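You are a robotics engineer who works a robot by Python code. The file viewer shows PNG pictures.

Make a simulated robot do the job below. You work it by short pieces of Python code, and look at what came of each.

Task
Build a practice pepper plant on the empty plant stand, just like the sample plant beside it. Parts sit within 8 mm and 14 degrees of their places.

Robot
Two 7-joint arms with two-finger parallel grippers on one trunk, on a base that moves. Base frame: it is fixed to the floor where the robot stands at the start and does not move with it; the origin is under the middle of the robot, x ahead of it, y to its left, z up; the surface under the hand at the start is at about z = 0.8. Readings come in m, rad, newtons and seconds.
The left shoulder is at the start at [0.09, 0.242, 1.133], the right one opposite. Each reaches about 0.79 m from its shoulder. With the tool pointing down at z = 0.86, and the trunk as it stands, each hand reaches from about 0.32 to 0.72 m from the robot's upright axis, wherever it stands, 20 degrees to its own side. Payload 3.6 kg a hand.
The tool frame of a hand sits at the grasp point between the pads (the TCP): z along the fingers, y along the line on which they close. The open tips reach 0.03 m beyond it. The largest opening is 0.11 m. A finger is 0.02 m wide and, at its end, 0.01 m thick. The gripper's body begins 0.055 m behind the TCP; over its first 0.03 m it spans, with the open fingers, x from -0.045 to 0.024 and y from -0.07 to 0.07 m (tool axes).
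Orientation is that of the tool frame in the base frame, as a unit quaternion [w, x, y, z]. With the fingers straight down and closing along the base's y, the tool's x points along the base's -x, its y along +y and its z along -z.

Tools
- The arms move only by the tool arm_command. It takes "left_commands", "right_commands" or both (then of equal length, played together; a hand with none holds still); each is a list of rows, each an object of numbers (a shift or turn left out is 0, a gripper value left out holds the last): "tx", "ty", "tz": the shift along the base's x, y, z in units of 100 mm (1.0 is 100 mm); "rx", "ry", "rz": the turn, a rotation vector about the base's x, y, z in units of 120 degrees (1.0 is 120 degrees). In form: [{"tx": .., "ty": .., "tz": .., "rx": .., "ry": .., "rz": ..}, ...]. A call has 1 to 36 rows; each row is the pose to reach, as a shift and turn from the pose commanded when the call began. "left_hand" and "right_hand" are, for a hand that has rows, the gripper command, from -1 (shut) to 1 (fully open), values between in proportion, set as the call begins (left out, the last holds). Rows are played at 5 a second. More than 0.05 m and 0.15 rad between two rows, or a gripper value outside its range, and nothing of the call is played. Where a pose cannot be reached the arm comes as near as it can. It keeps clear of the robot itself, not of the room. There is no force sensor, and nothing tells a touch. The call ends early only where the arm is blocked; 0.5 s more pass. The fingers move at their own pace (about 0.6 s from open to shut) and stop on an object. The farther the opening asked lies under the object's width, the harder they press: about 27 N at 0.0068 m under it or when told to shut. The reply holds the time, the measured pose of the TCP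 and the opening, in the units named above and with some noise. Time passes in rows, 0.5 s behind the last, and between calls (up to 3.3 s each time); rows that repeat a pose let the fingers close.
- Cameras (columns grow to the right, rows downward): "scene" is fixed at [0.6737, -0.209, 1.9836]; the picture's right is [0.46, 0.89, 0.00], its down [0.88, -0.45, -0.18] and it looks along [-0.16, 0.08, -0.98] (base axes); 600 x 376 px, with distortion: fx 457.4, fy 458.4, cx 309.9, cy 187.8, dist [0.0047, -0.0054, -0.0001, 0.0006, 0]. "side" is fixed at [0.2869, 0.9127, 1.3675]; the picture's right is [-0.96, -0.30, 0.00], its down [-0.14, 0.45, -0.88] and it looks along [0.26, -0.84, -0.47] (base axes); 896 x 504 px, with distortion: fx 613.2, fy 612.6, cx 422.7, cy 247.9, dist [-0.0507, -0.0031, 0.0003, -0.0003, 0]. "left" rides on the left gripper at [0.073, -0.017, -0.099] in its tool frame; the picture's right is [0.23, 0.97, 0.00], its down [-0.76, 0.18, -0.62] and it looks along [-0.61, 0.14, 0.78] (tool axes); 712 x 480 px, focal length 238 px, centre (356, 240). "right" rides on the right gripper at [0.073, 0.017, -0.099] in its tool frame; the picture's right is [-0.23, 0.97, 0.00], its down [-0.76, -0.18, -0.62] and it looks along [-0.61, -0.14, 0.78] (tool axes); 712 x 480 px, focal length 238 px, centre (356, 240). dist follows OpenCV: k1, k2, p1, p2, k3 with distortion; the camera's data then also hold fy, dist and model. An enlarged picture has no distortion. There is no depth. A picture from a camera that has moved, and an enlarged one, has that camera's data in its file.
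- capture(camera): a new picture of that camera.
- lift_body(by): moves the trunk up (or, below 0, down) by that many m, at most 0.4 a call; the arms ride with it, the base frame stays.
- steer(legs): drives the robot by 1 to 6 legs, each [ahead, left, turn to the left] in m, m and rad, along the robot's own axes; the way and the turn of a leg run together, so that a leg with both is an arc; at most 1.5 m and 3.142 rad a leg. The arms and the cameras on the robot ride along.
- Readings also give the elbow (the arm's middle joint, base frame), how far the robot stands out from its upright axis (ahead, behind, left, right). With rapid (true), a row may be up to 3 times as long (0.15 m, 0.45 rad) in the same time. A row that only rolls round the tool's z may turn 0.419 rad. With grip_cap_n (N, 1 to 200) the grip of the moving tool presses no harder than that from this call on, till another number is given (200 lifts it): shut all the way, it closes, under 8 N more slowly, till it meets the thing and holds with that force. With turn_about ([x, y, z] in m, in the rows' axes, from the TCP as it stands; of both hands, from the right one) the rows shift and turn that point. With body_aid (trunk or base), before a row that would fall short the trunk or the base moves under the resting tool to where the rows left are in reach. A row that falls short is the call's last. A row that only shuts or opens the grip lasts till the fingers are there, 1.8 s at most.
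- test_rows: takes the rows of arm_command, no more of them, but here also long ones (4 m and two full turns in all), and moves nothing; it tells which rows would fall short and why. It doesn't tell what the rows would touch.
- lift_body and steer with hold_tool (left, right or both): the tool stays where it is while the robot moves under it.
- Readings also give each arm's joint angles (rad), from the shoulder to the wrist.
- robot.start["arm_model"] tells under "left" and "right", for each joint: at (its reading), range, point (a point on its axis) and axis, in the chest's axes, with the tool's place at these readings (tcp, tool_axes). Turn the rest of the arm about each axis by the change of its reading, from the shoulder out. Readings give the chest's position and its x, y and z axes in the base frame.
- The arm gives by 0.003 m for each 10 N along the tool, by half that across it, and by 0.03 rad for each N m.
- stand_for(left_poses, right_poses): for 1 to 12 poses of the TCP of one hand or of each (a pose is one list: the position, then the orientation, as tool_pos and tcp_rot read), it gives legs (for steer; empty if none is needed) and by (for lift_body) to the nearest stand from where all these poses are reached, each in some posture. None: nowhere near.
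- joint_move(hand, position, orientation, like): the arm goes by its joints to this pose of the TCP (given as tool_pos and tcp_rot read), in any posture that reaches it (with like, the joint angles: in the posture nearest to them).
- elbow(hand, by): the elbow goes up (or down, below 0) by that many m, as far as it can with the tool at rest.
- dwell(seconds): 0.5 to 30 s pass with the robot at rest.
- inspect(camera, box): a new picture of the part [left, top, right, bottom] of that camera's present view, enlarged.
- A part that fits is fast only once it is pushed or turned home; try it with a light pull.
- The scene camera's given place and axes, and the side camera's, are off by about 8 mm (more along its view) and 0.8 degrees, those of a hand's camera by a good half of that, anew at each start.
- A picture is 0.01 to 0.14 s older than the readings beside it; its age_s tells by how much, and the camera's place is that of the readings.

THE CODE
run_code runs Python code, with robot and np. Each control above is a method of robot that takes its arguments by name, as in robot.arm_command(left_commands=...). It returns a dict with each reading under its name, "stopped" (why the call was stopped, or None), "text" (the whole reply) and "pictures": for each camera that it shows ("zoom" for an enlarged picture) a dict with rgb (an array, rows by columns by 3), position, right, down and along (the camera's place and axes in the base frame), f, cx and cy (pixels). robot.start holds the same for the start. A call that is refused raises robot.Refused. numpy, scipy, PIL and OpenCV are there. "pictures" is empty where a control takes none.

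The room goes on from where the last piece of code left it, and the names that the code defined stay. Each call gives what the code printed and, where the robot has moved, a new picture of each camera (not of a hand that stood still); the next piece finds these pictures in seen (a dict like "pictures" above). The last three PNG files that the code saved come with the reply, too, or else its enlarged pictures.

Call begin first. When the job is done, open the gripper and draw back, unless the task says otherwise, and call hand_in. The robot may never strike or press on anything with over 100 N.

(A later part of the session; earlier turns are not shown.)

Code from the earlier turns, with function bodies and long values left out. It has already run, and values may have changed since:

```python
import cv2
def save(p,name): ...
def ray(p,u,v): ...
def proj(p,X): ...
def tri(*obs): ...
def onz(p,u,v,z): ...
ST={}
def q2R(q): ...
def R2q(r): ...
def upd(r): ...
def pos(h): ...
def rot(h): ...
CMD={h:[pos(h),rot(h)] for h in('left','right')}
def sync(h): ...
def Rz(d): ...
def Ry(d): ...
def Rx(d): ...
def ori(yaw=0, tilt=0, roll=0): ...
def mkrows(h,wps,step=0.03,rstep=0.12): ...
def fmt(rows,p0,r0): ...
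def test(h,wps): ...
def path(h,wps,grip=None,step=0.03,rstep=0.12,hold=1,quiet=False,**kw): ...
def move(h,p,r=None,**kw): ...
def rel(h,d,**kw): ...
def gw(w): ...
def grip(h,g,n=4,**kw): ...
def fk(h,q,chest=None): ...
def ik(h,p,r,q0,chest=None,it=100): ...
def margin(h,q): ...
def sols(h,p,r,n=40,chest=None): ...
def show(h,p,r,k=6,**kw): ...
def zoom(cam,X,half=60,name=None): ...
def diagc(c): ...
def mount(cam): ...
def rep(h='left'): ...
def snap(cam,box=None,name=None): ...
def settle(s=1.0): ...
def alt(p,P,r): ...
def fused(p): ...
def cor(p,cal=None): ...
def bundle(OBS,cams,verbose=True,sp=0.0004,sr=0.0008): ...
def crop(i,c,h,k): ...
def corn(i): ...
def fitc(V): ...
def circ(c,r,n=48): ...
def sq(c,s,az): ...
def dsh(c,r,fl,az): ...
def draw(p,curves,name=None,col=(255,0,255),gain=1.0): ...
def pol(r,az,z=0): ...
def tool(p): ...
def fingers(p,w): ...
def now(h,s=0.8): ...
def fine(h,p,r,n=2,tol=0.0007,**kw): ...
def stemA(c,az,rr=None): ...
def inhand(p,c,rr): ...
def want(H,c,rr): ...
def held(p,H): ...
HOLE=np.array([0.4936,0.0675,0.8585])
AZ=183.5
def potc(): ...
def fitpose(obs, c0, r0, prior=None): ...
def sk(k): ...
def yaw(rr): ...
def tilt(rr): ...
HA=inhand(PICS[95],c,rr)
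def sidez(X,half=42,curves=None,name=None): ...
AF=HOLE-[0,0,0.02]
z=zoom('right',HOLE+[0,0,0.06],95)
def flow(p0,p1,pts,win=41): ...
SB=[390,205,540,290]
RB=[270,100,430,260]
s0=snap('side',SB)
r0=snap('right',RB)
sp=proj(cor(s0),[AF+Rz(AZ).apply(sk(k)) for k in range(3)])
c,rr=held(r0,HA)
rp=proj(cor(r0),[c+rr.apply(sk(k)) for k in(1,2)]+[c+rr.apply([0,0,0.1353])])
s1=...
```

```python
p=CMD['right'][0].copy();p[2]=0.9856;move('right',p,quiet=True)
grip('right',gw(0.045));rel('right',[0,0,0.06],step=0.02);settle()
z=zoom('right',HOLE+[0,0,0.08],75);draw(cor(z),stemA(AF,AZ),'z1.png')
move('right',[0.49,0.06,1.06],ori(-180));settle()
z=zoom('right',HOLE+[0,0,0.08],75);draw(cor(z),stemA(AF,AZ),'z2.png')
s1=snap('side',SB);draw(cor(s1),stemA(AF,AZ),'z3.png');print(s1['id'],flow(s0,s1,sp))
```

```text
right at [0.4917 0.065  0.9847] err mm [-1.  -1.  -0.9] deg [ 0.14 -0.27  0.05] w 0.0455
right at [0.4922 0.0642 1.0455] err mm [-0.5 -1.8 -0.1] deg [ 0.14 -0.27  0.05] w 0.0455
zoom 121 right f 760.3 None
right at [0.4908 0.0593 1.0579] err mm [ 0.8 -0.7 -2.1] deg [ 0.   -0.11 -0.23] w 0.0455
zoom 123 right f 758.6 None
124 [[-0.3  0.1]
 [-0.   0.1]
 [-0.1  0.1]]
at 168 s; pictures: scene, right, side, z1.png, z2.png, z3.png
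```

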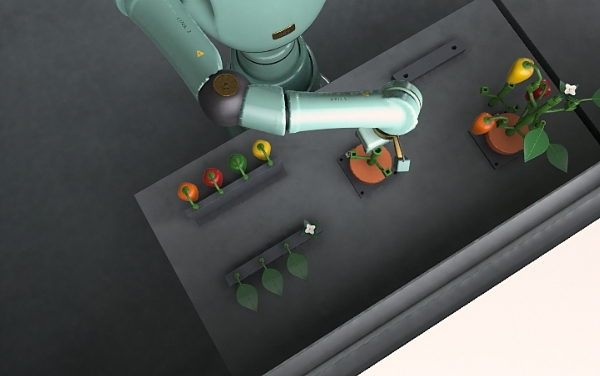

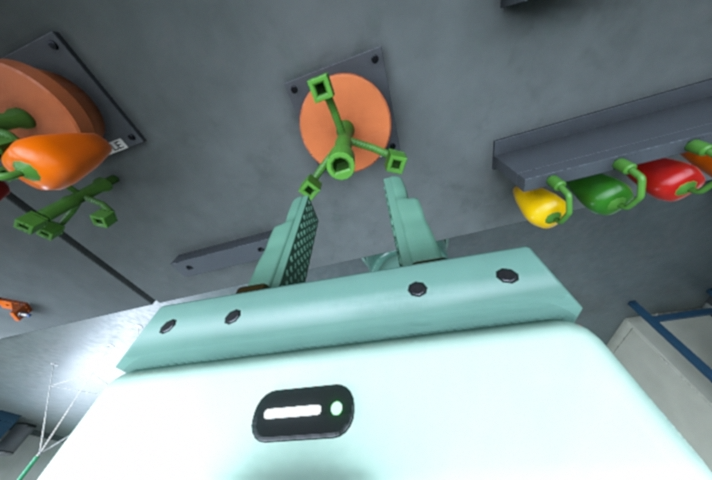

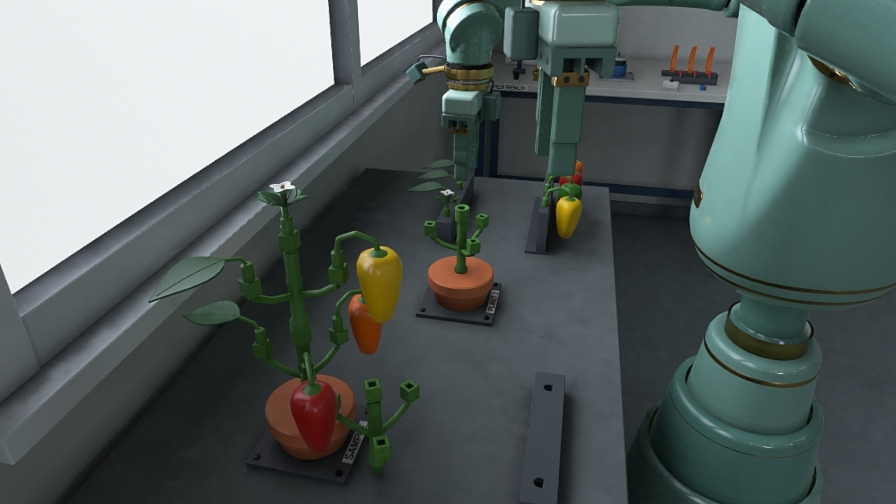

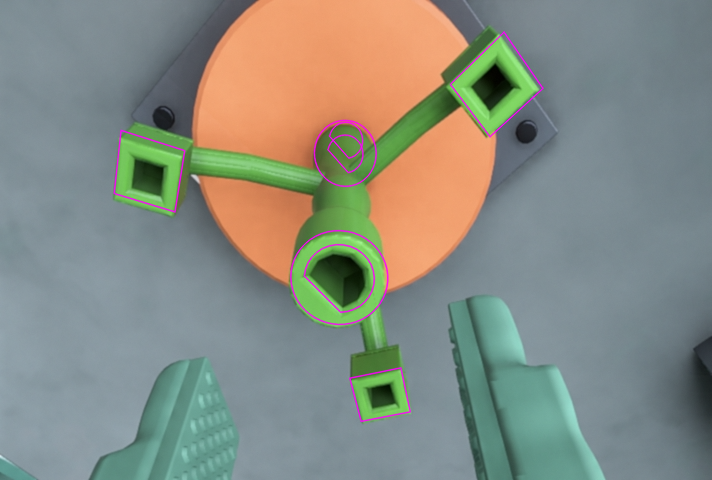

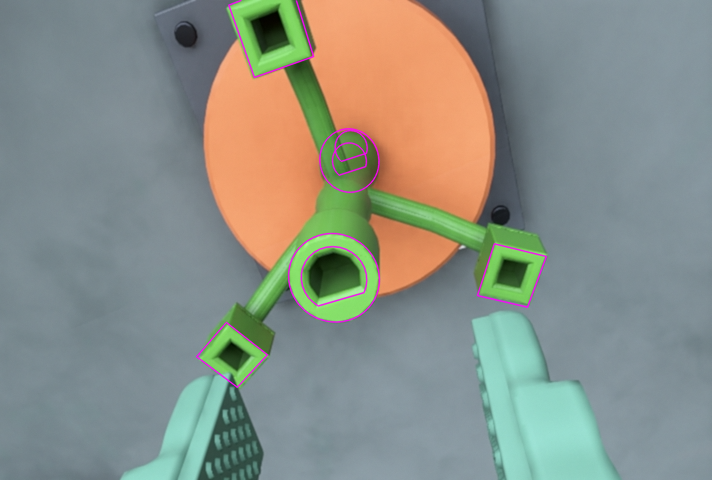

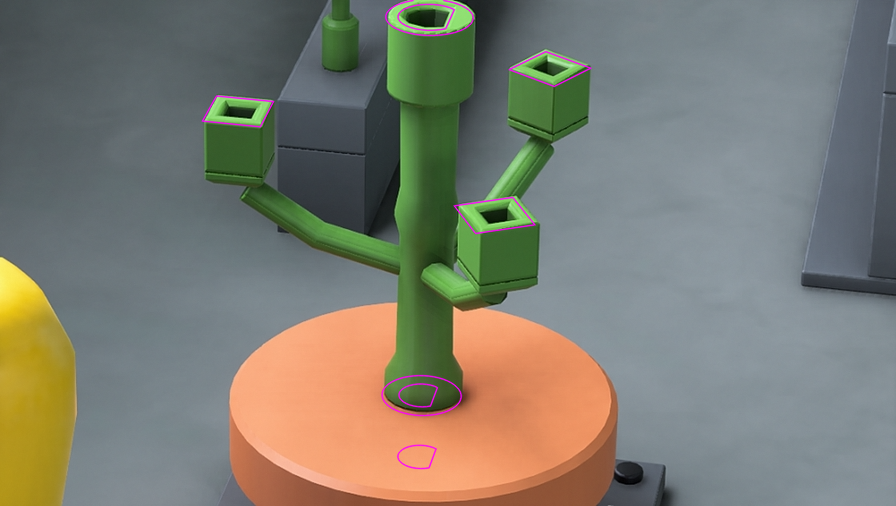

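```python
SX=HOLE+[0.0963,0.3577,0]
def rp_(n,*o):
    X,e=tri(*[(corn(i),u,v) for i,u,v in o]);d=X-SX
    print(n,X,'r',np.hypot(*d[:2]).round(4),'az',(np.degrees(np.arctan2(d[1],d[0]))%360).round(1),'h',d[2].round(4),(e*1000).round(1));return X
SM={}
SM['or']=rp_('orange',(6,240,33),(8,257,103),(14,250,84))
SM['ye']=rp_('yellow',(6,480,93),(8,446,92),(14,342,66))
SM['re']=rp_('red',(6,551,175),(8,511,196),(14,565,190),(84,351,135))
SM['l3t']=rp_('leaf300 tip',(6,68,377),(14,10,377))
SM['l3b']=rp_('leaf300 base',(6,206,373),(8,222,337))
SM['l0t']=rp_('leaf0 tip',(6,286,407),(8,306,402),(14,381,418))
SM['l6b']=rp_('leaf60 base',(6,450,449),(8,463,402),(14,462,432))
SM['fl']=rp_('flower',(6,361,432),(8,375,362))
path('right',[([0.45,-0.10,1.06],ori(-180)),([0.41,-0.33,1.0],ori(-180))],grip=gw(0.09));settle()
zoom('right',[0.39,-0.34,0.89],65,'z1.png')
move('right',[0.42,-0.36,0.98],ori(-130));settle()
zoom('right',[0.39,-0.34,0.89],65,'z2.png')
z=snap('side',[500,140,660,260],'z3.png');print(z['id'])
```

```text
orange [0.5455 0.337  0.9615] r 0.0987 az 243.3 h 0.103 [1.2 0.5 0.7]
yellow [0.4923 0.4183 1.0771] r 0.0979 az 184.0 h 0.2186 [0.6 0.7 0.1]
red [0.5351 0.5053 0.963 ] r 0.0971 az 124.4 h 0.1045 [1.1 0.6 1.  0.6]
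leaf300 tip [0.6734 0.2987 1.0772] r 0.1516 az 303.4 h 0.2187 [0.2 0.2]
leaf300 base [0.6315 0.3619 1.0884] r 0.0757 az 303.3 h 0.2299 [0.1 0.1]
leaf0 tip [0.7416 0.4344 0.9595] r 0.152 az 3.5 h 0.101 [0.9 0.5 0.4]
leaf60 base [0.6232 0.4927 1.0877] r 0.0753 az 63.8 h 0.2292 [0.6 0.6 0.1]
flower [0.5905 0.425  1.1383] r 0.0007 az 341.4 h 0.2798 [0.7 0.7]
right at [ 0.4078 -0.3301  0.9983] err mm [-2.2 -0.1 -1.7] deg [0.   0.   0.11] w 0.0899
zoom 126 right f 876.5 z1.png
right at [ 0.4199 -0.3617  0.9805] err mm [-0.1 -1.7  0.5] deg [-0.1  -0.05  0.05] w 0.0899
zoom 128 right f 877.2 z2.png
129
at 176 s; pictures: scene, right, side, z1.png, z2.png, z3.png
```

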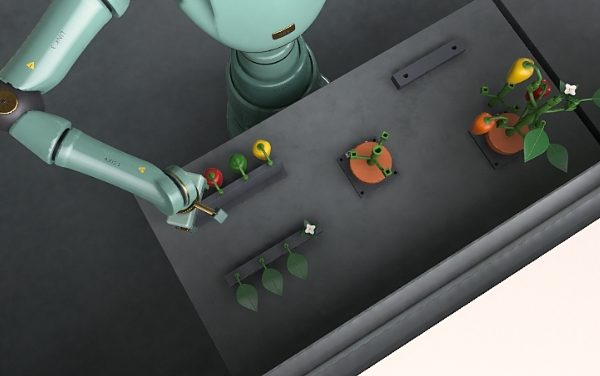

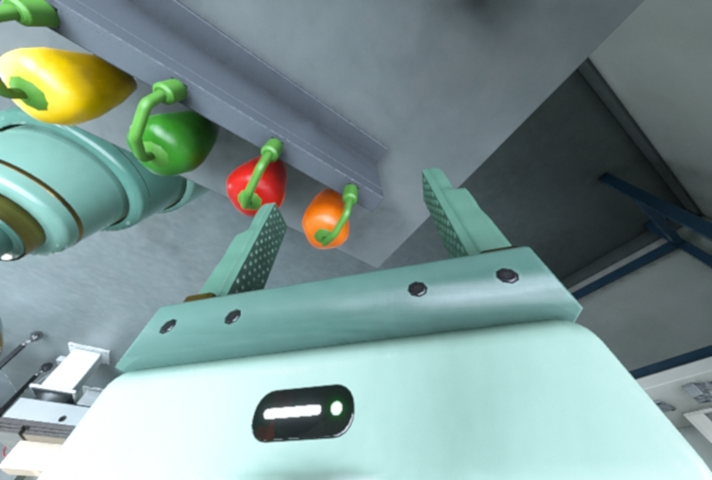

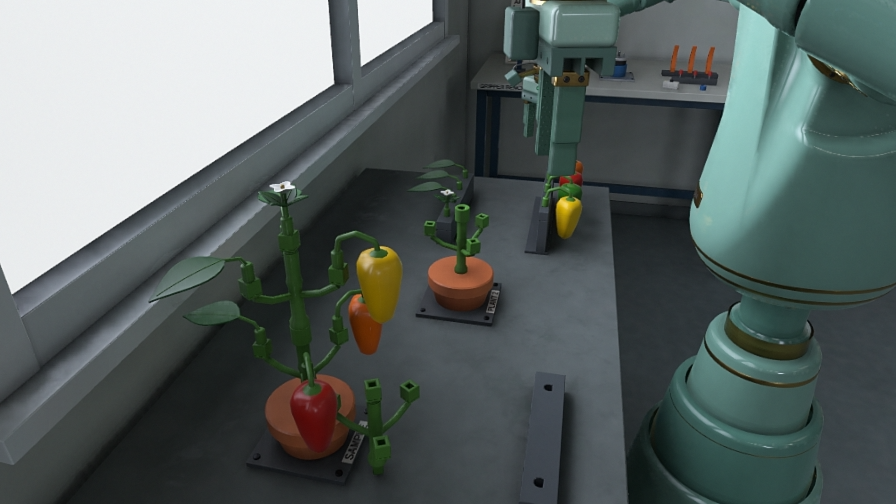

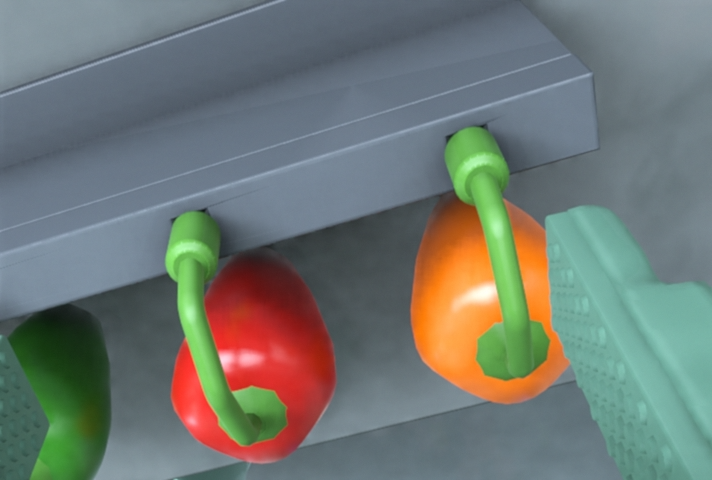

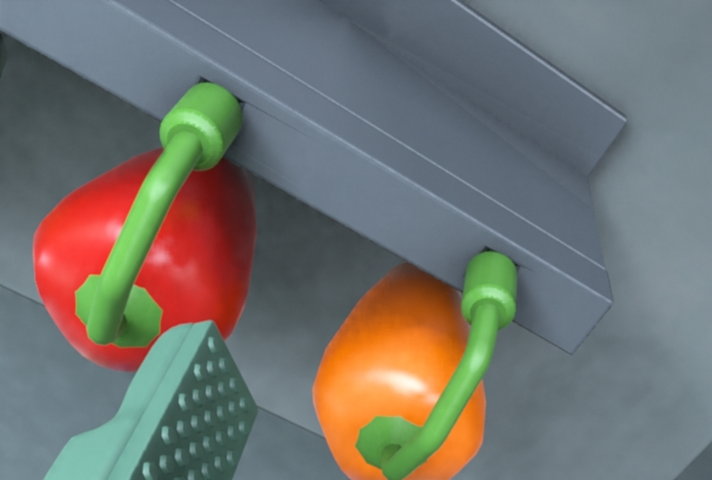

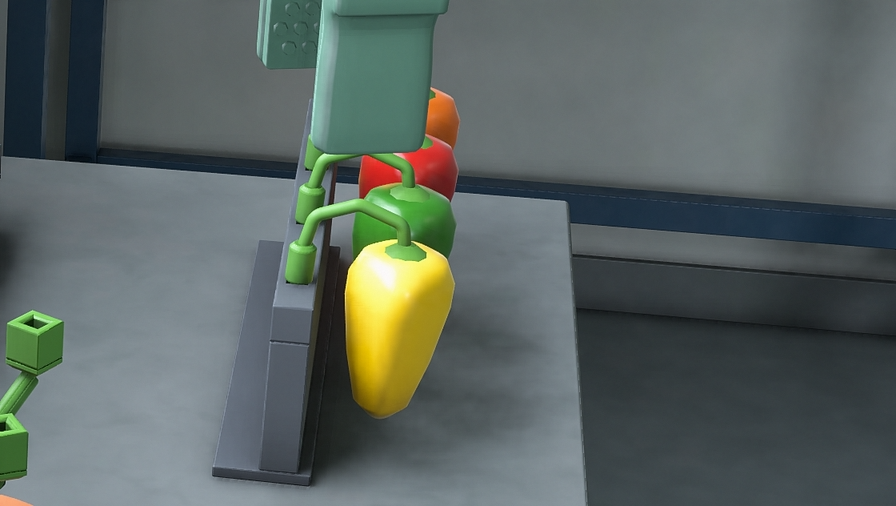

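```python
def T(n,*o):
    X,e=tri(*[(corn(i),u,v) for i,u,v in o]);print(n,X,(e*1000).round(1));return X
RK={}
RK['or']=T('or',(126,481,178),(128,488,307),(62,268,327))
RK['re']=T('re',(126,191,261),(128,189,137),(62,502,298))
RK['gr']=T('gr',(60,257,330),(82,471,213),(129,313,189))
RK['ye']=T('ye',(60,508,302),(82,212,291),(129,303,247))
c1=T('c1',(126,593,73),(128,612,303),(62,213,346));c2=T('c2',(126,599,148),(128,572,353),(62,188,292))
c3=T('c3',(60,590,303),(82,111,263));c4=T('c4',(60,600,243),(82,141,316))
azf=lambda d:np.degrees(np.arctan2(d[1],d[0]))%360
print(azf(c3-c1),azf(c4-c2),azf(RK['ye']-RK['or']))
for n,o in dict(re=[(126,256,413),(128,119,311),(62,461,131)],ye=[(60,542,115),(82,279,427),(129,405,252)],**{'or':[(126,513,350),(128,388,445),(62,196,167)]}).items():
    d=T(n+' calyx',*o)-RK[n];print(d,azf(d))
RK['l1']=T('l1',(64,96,249),(68,62,300),(66,538,184))
T('l1 base',(64,110,371),(68,133,393),(66,548,271))
T('flower',(64,450,274),(68,375,346))
T('corner',(64,540,90),(68,460,9))
```

```text
or [ 0.401  -0.3744  0.9058] [0.2 0.2 0.2]
re [ 0.3962 -0.3044  0.9049] [0.2 0.1 0.1]
gr [ 0.3914 -0.2352  0.9059] [0.5 0.5 0.2]
ye [ 0.387  -0.1656  0.9058] [0.1 0.1 0.1]
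c1 [ 0.4129 -0.403   0.8898] [0.4 0.2 0.6]
c2 [ 0.3954 -0.4044  0.8889] [0.4 0.4 0.6]
c3 [ 0.3944 -0.1353  0.89  ] [0.8 0.8]
c4 [ 0.3774 -0.1371  0.8902] [0.5 0.5]
93.95981869678634 93.83768557175439 93.82930240493914
re calyx [ 0.3512 -0.3081  0.9066] [0.7 0.1 0.6]
[-0.045  -0.0037  0.0017] 184.66847507472653
ye calyx [ 0.3419 -0.1689  0.9074] [0.7 0.8 0.3]
[-0.0451 -0.0033  0.0016] 184.17481773813296
or calyx [ 0.3558 -0.377   0.9082] [0.5 0.7 0.2]
[-0.0452 -0.0026  0.0024] 183.23972362142743
l1 [ 0.584  -0.2226  0.8679] [0.3 0.3 0.2]
l1 base [ 0.6079 -0.2207  0.8806] [0.5 0.8 0.4]
flower [ 0.5775 -0.1532  0.9019] [0.4 0.4]
corner [ 0.5609 -0.1245  0.8505] [0.3 0.3]
at 176 s; pictures: none, as the robot has not moved
```

```python
PL=0.012
def pepper(c,rr):
    cv=[circ([0,0,0],0.006),circ([0,0,0.0145],0.006),sq([0,0,-PL],0.007,0),circ([0.0451,0,0.0165],0.009)]
    return [np.array(c)+rr.apply(v) for v in cv]
RAZ=183.8
PO=np.array([0.401,-0.3744,0.890]);PR=np.array([0.3963,-0.3046,0.890]);PY=np.array([0.387,-0.1654,0.890])
def sock(az,up=0): return AF+pol(0.052,az,0.1023+up)
tp=[([0.401,-0.3744,0.97],ori(RAZ)),([0.401,-0.3744,0.9225],ori(RAZ)),([0.401,-0.3744,1.06],ori(RAZ)),(sock(243.5)+[0,0,0.12],ori(243.5)),(sock(243.5)+[0,0,0.025],ori(243.5))]
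test('right',tp)
move('right',[0.401,-0.3744,0.97],ori(RAZ),grip=gw(0.032))
fine('right',PO+[0,0,0.055],ori(RAZ),step=0.012)
z=zoom('right',PO+[-0.01,0,0.015],55);draw(cor(z),pepper(PO,Rz(RAZ)),'z1.png')
fine('right',PO+[0,0,0.0328],ori(RAZ),step=0.008)
z=zoom('right',PO+[-0.01,0,0.015],55);draw(cor(z),pepper(PO,Rz(RAZ)),'z2.png')
```

```text
every row is in reach
right at [ 0.4019 -0.3753  0.9717] err mm [ 0.9 -0.9  1.7] deg [-0.12  0.23  0.1 ] w 0.0319
right fine [ 0.4006 -0.3736  0.9446] err [-0.4  0.8 -0.4] [-0.08  0.13  0.08]
zoom 131 right f 1036.7 None
right fine [ 0.4004 -0.3746  0.9234] err [-0.6 -0.2  0.6] [-0.1   0.06  0.12]
zoom 133 right f 1036.7 None
at 185 s; pictures: scene, right, side, z1.png, z2.png
```

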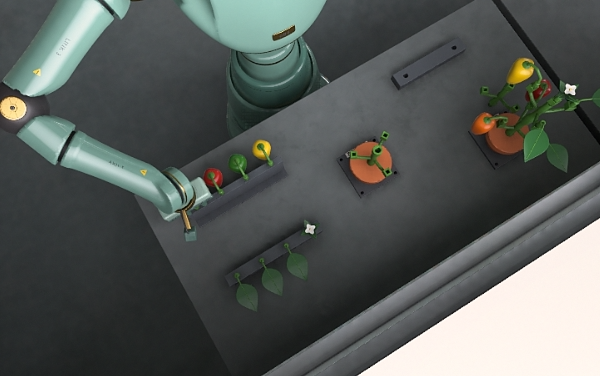

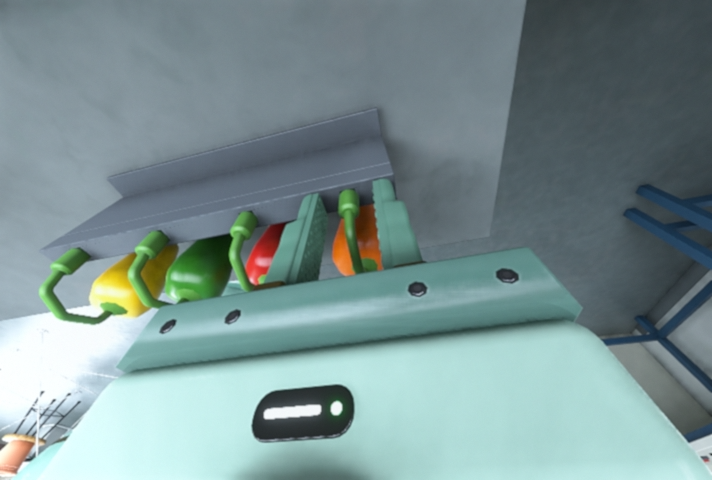

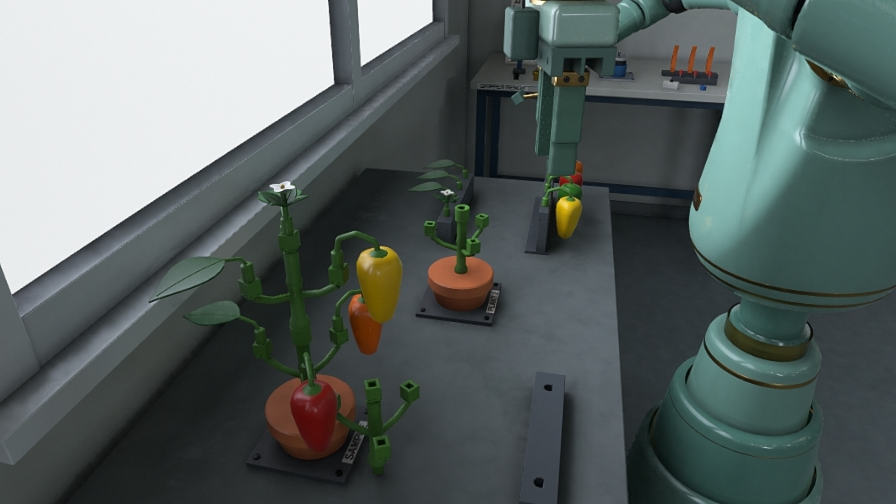

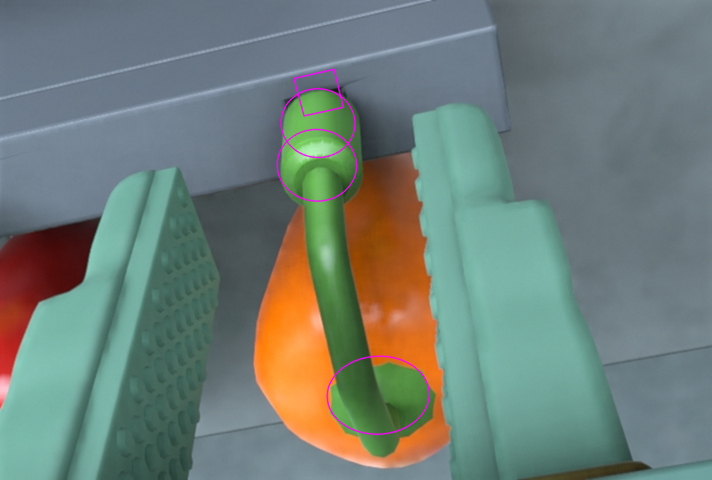

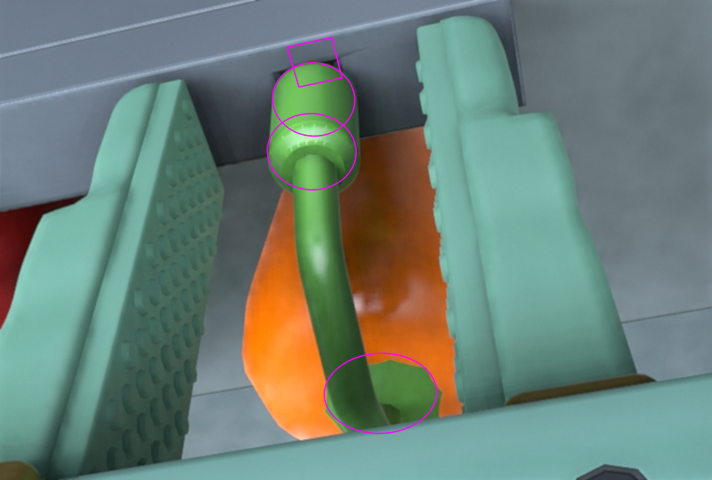

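```python
HB=[275,165,425,266]
def close(h,w0):
    grip(h,gw(w0),n=2,quiet=True);grip(h,-1,n=6,grip_cap_n=6);grip(h,-1,n=4,grip_cap_n=200);settle()
def liftcheck(h,pts,steps,box=HB,ref=None):
    r0=snap(h,box) if ref is None else ref
    for dz in steps:
        rel(h,[0,0,dz],step=max(0.002,abs(dz)/4),quiet=True);P,_=now(h,0.5);r1=snap(h,box);f=flow(r0,r1,pts,31)
        print('cmd z',CMD[h][0][2].round(4),'lag mm',((CMD[h][0]-P)*1000).round(1),'flow',f.ravel(),ST[h+'_gripper_width'])
        if np.abs(f).max()>15: print('SLIP?');break
    return r1
close('right',0.018)
G=snap('right',HB);draw(cor(G),pepper(PO,Rz(RAZ)),'z1.png');H=inhand(G,PO,Rz(RAZ));print(H[0])
pts=proj(cor(G),[PO+[0,0,0.0155],PO+pol(0.02,RAZ,0.036)]);print(pts)
r1=liftcheck('right',pts,[0.002,0.002,0.002,0.003],ref=G);c,rr=held(r1,H);draw(cor(r1),pepper(c,rr),'z2.png')
```

```text
right at [ 0.4002 -0.3745  0.9234] err mm [-0.7 -0.4  1.7] deg [-0.07  0.17  0.19] w 0.0113
right at [ 0.4001 -0.3744  0.9234] err mm [-0.8 -0.3  1.7] deg [-0.06 -0.06  0.19] w 0.0112
[ 0.001  -0.0002  0.0335]
[[347.2631 214.2088]
 [384.7851 443.375 ]]
cmd z 0.9237 lag mm [ 0.3 -0.  -0.7] flow [-0.1 -0.2  0.  -0.1] 0.0112
cmd z 0.9257 lag mm [-0.2 -0.  -1. ] flow [-0.1 -0.2  0.  -0.2] 0.0112
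cmd z 0.9277 lag mm [ 0.2  0.3 -1.1] flow [-0.1  0.8 -0.1  1.1] 0.0112
cmd z 0.9307 lag mm [ 0.3  0.1 -1.2] flow [-0.1 -0.   0.1  0.3] 0.0112
at 195 s; pictures: scene, right, side, z1.png, z2.png
```

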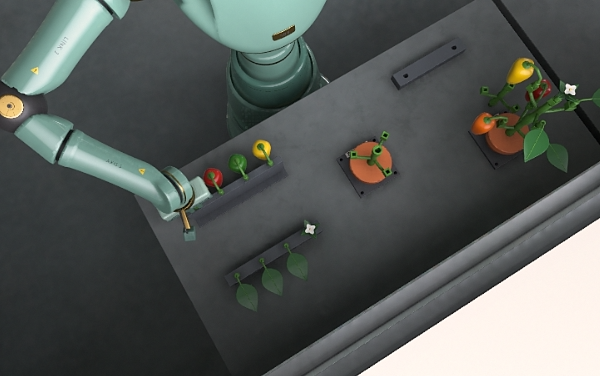

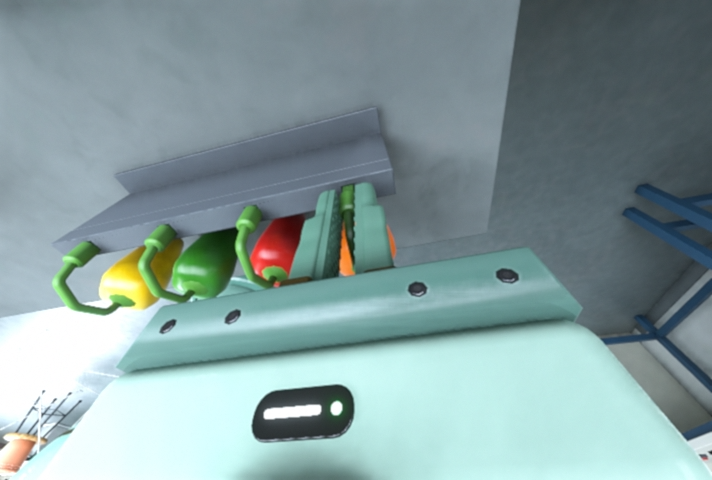

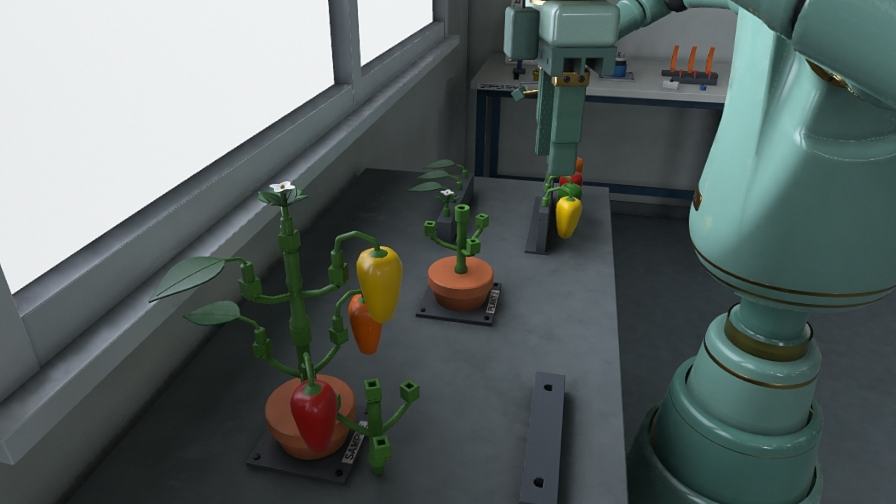

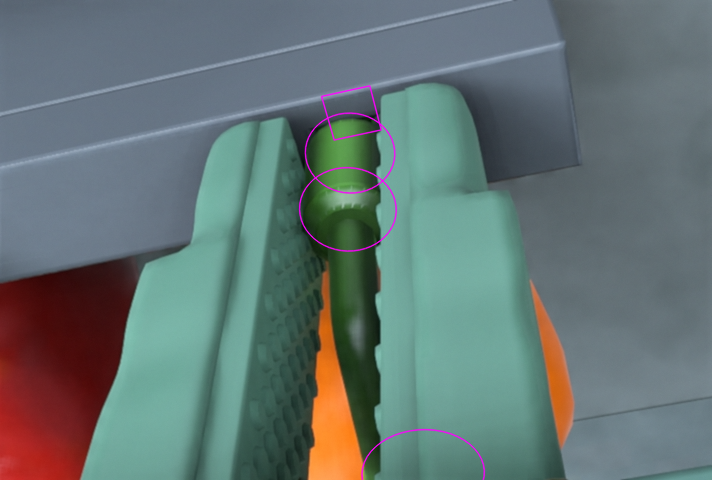

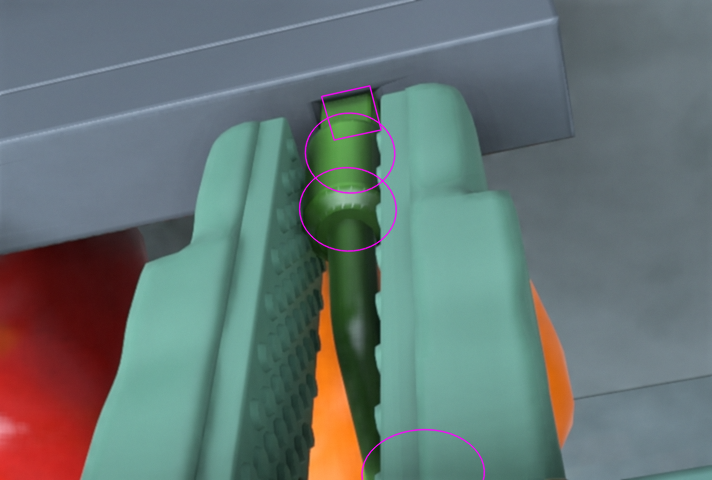

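```python
r1=liftcheck('right',pts,[0.006,0.01,0.04,0.075],ref=G)
def above(h,H,az,up=0,dz=0.01,paz=None,**kw):
    return fine(h,*want(H,sock(az,up)+[0,0,dz],Rz(az if paz is None else paz)),**kw)
p,r=want(H,sock(243.5)+[0,0,0.09],Rz(243.5))
move('right',p,r)
above('right',H,243.5,dz=0.022,step=0.015)
def sockc(az,up=0): return [sq(sock(az,up),0.016,az),sq(sock(az,up),0.0105,az)]
r1=snap('right',HB);print(flow(G,r1,pts,31));c,rr=held(r1,H);draw(cor(r1),pepper(c,rr)+sockc(243.5),'z1.png')
sidez(sock(243.5),42,pepper(c,rr)+sockc(243.5),'z2.png')
print(ST['right_elbow'],ST['right_joint angles'])
```

```text
cmd z 0.9367 lag mm [0.3 0.5 0.4] flow [-0.1 -0.3  0.1 -0.1] 0.0112
cmd z 0.9467 lag mm [-0.7 -0.2  0.5] flow [-0.1 -0.3  0.1  0.2] 0.0112
cmd z 0.9867 lag mm [-0.4 -0.3 -0.7] flow [-0.1  0.2 -0.2  1.4] 0.0112
cmd z 1.0617 lag mm [1.1 0.1 0.1] flow [-0.2  1.  -0.3 10.4] 0.0112
right at [0.4725 0.0208 1.0663] err mm [2.5 0.9 2. ] deg [ 0.08 -0.07 -0.22] w 0.0112
right fine [0.4701 0.0196 0.9967] err [ 0.1 -0.3  0.3] [-0.02 -0.09 -0.05]
[[   7.     0.7]
 [ -42.1 -224.8]]
zoom 145 side f 3652.0 None
[0.361, -0.2378, 1.2643] [1.609, 0.072, -1.85, 1.342, -1.993, 1.532, -0.286]
at 210 s; pictures: scene, right, side, z1.png, z2.png
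```

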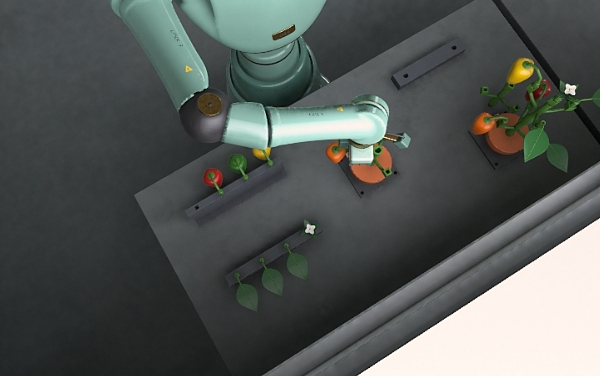

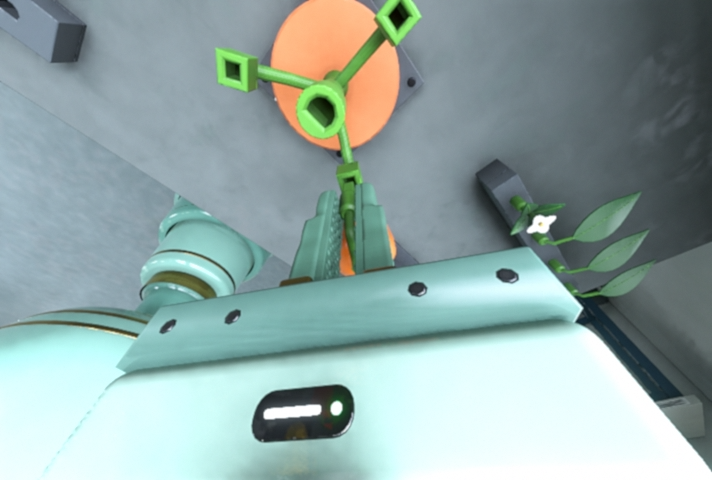

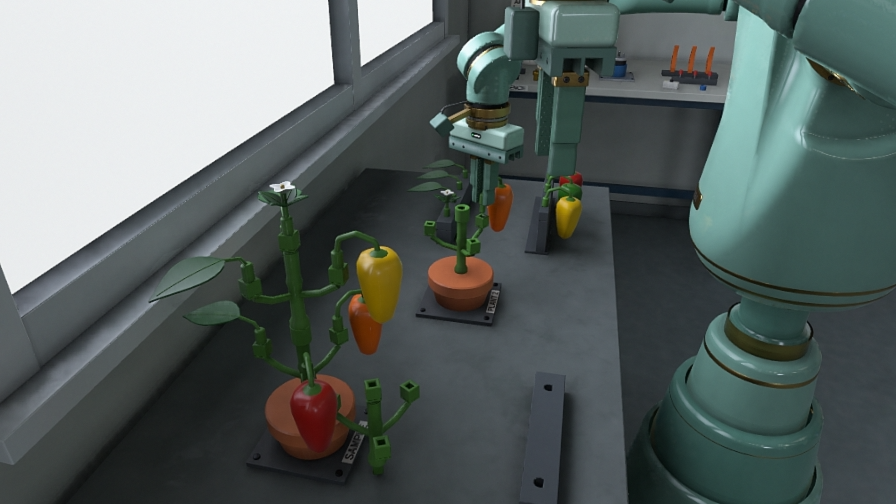

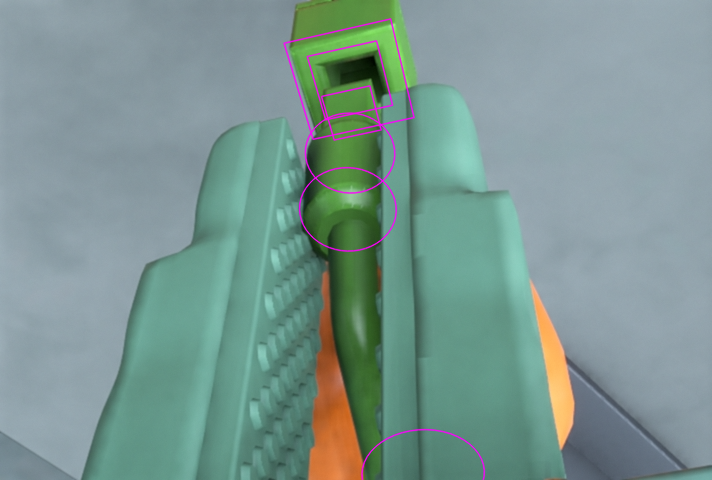

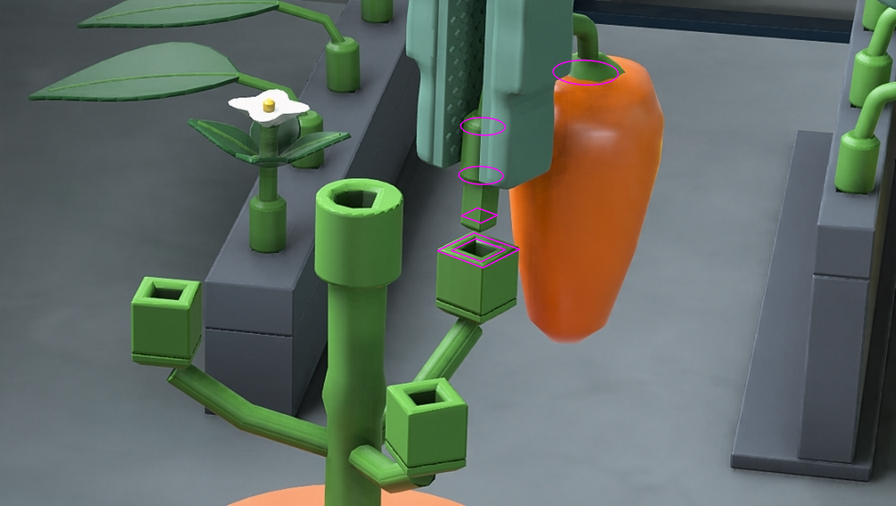

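```python
PL=0.014
def down(h,H,tgt,steps,ref=None,lim=0.0025):
    # relative descent; reports shoulder height over target and the arm's give
    off=None
    P,r=now(h,0);off=CMD[h][0]-P
    for dz in steps:
        rel(h,[0,0,-dz],step=0.002,quiet=True);P,r=now(h,0.5);c=P+r.apply(H[0]);give=(P+off-CMD[h][0])
        print('part-target mm',((c-tgt)*1000).round(1),'give',(give*1000).round(1),'tilt',tilt(r*H[1]),'yaw',yaw(r*H[1]).round(1),ST[h+'_gripper_width'])
        if give[2]>lim: print('resist');break
    return off
above('right',H,243.5,dz=0.016,step=0.004,tol=0.0005)
off=down('right',H,sock(243.5),[0.003,0.003,0.004])
r1=snap('right',HB);c,rr=held(r1,H);draw(cor(r1),pepper(c,rr)+sockc(243.5),'z1.png')
sidez(sock(243.5),42,pepper(c,rr)+sockc(243.5),'z2.png')
```

```text
right fine [0.4699 0.0201 0.9905] err [-0.1  0.2  0.2] [-0.03 -0.1  -0.07]
part-target mm [-0.5  0.6 13.9] give [-0.5  0.5  0.7] tilt [-0.09  0.08] yaw 243.4 0.0112
part-target mm [-0.7 -0.4  9.9] give [-0.6 -0.4 -0.3] tilt [0.02 0.25] yaw 243.4 0.0112
part-target mm [-0.  -0.2  7.7] give [-0.  -0.3  1.5] tilt [-0.17  0.19] yaw 243.5 0.0112
zoom 148 side f 3652.0 None
at 217 s; pictures: scene, right, side, z1.png, z2.png
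```

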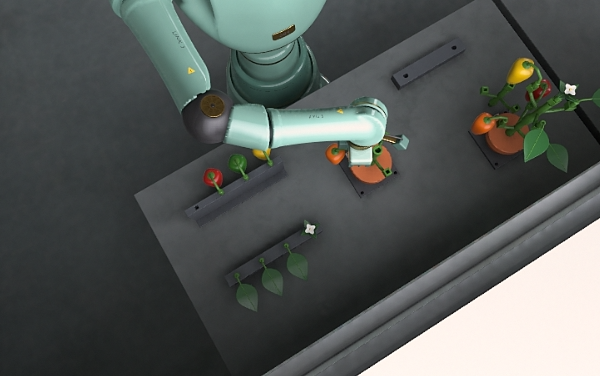

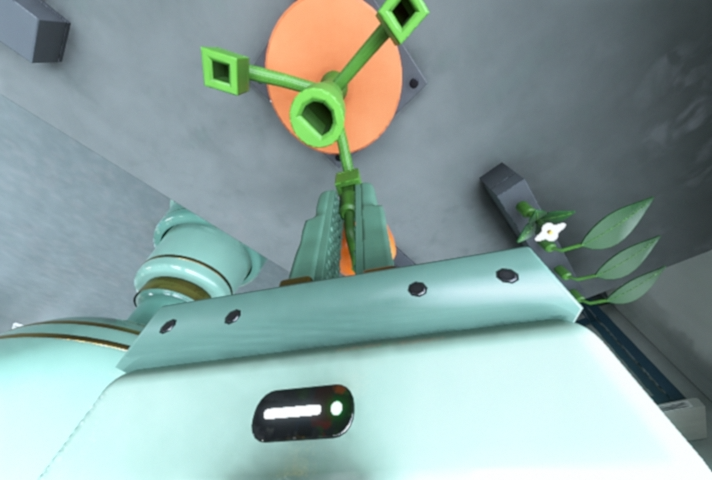

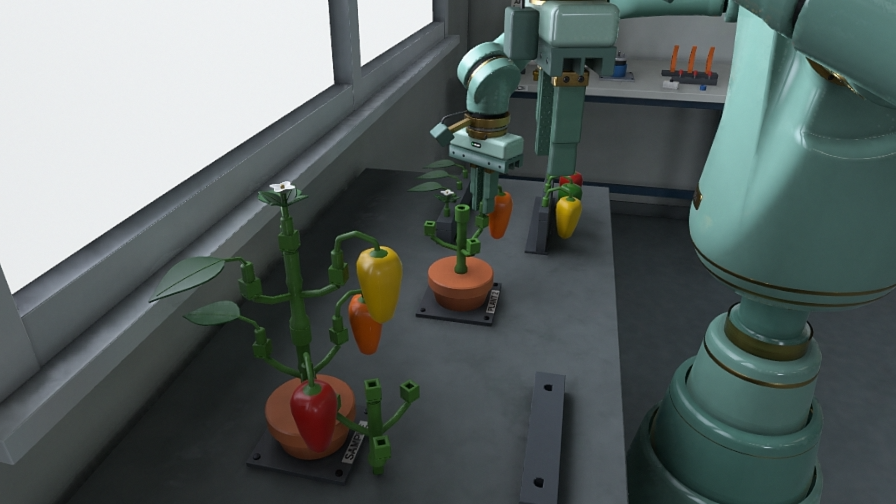

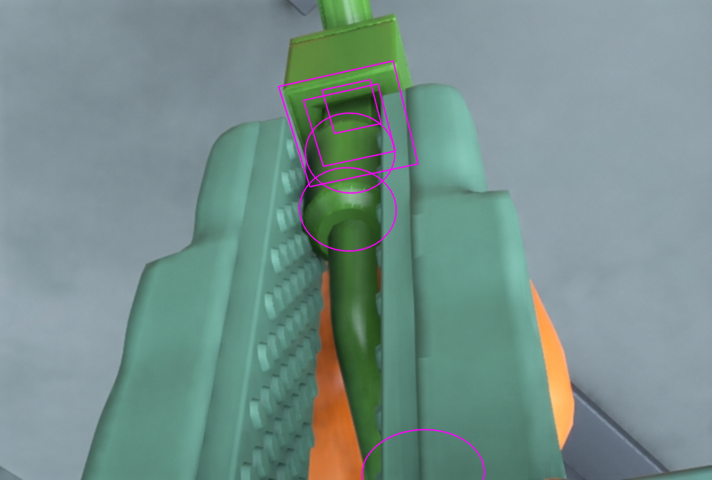

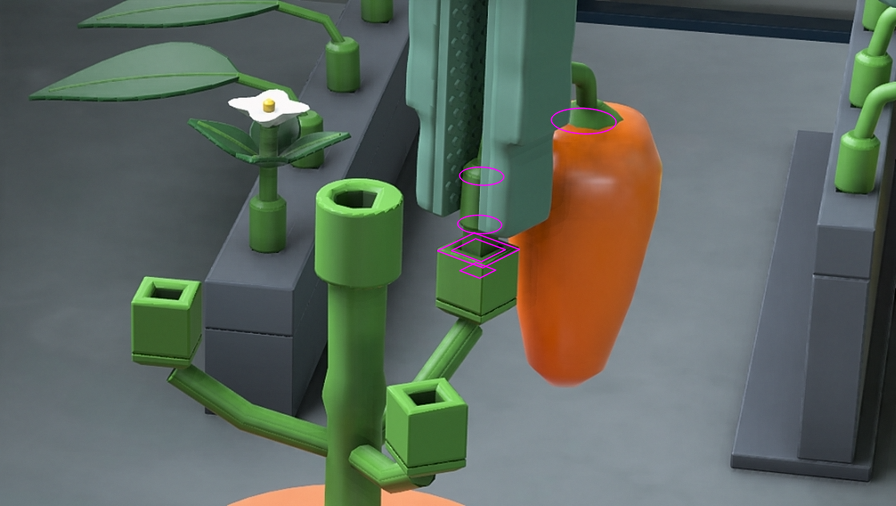

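```python
def down(h,H,tgt,steps,off=None,lim=0.0025):
    if off is None: P,r=now(h,0);off=CMD[h][0]-P
    for dz in steps:
        rel(h,[0,0,-dz],step=0.002,quiet=True);P,r=now(h,0.5);c=P+r.apply(H[0]);give=(P+off-CMD[h][0])
        print('part-target mm',((c-tgt)*1000).round(1),'give',(give*1000).round(1),'tilt',tilt(r*H[1]),'yaw',yaw(r*H[1]).round(1),ST[h+'_gripper_width'])
        if dz>0 and give[2]>lim: print('resist');break
    return off
down('right',H,sock(243.5),[0.002]*6,off,lim=0.0035)
r1=snap('right',HB);c,rr=held(r1,H);draw(cor(r1),pepper(c,rr)+sockc(243.5),'z1.png')
s0=sidez(sock(243.5),42,stemA(AF,AZ)+pepper(sock(243.5),Rz(243.5)),'z2.png')
```

```text
part-target mm [-0.4 -0.3  4.9] give [-0.4 -0.4  0.7] tilt [-0.15  0.2 ] yaw 243.5 0.0112
part-target mm [-0.2  0.2  2.4] give [-0.2  0.2  0.2] tilt [-0.25  0.18] yaw 243.6 0.0112
part-target mm [-0.6 -0.   0.9] give [-0.5 -0.1  0.7] tilt [-0.11  0.17] yaw 243.5 0.0112
part-target mm [-0.5 -0.2  1. ] give [-0.5 -0.2  2.8] tilt [-0.24  0.27] yaw 243.5 0.0112
part-target mm [-0.5  0.1  0.6] give [-0.6  0.1  4.4] tilt [-0.24  0.25] yaw 243.5 0.0112
resist
zoom 151 side f 3652.0 None
at 222 s; pictures: scene, right, side, z1.png, z2.png
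```

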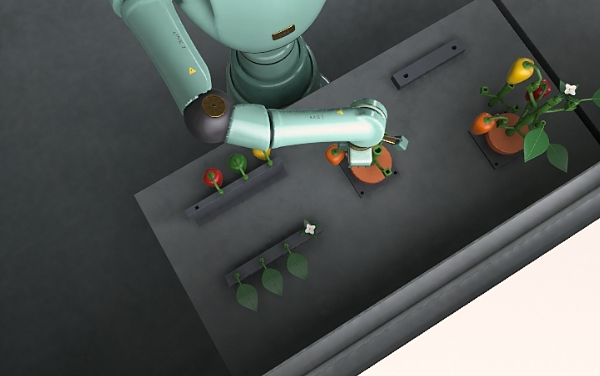

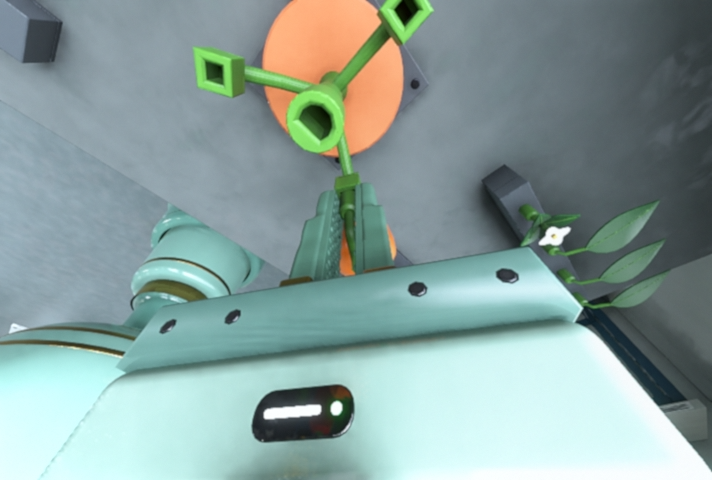

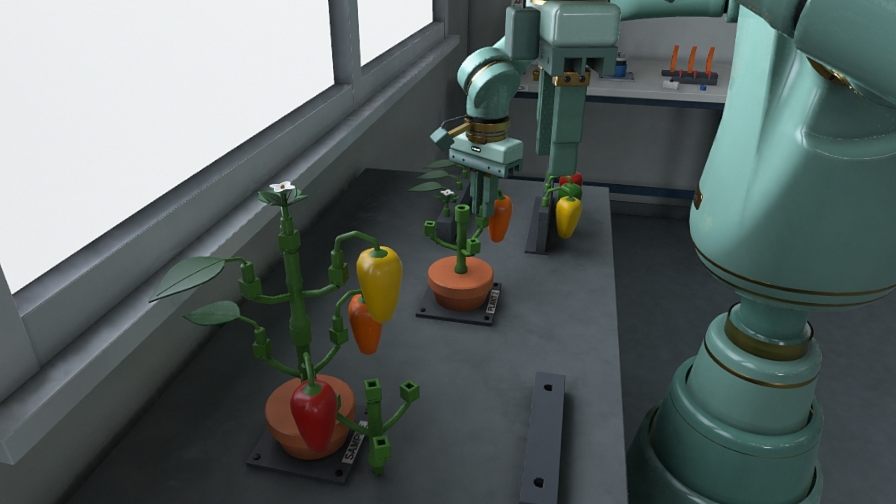

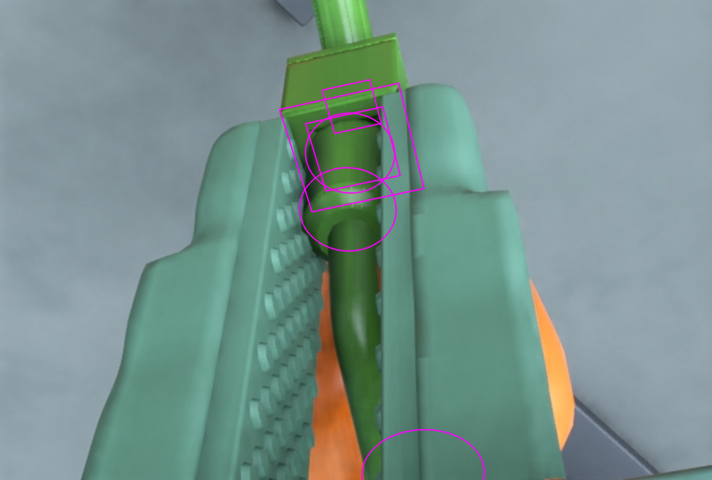

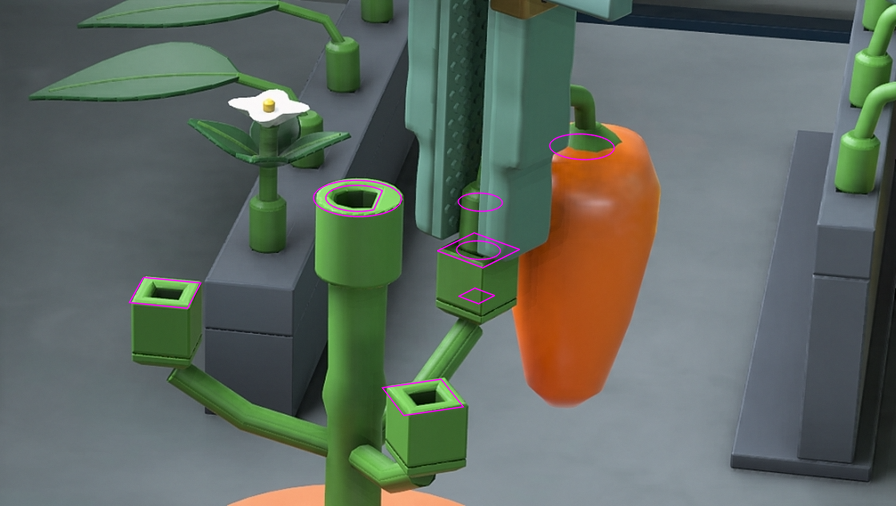

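```python
down('right',H,sock(243.5),[-0.004,-0.001,-0.001,-0.0007],off)
s1=sidez(sock(243.5),42);print(flow(s0,s1,[(610,130),(566,400),(360,198)]))
save(s1,'z1.png')
```

```text
part-target mm [-0.4  0.2  0.8] give [-0.4  0.1  0.6] tilt [-0.23  0.24] yaw 243.5 0.0112
part-target mm [0.  0.3 1.1] give [ 0.1  0.2 -0.1] tilt [-0.06  0.16] yaw 243.5 0.0112
part-target mm [-0.   0.2  1. ] give [-0.1  0.1 -1.2] tilt [-0.18  0.18] yaw 243.5 0.0112
part-target mm [-0.7  0.8  1.4] give [-0.7  0.7 -1.5] tilt [-0.16  0.2 ] yaw 243.5 0.0112
zoom 153 side f 3652.0 None
[[ 0.1 -4.7]
 [ 0.3 -4.3]
 [-0.4  0.1]]
at 226 s; pictures: scene, side, z1.png
```

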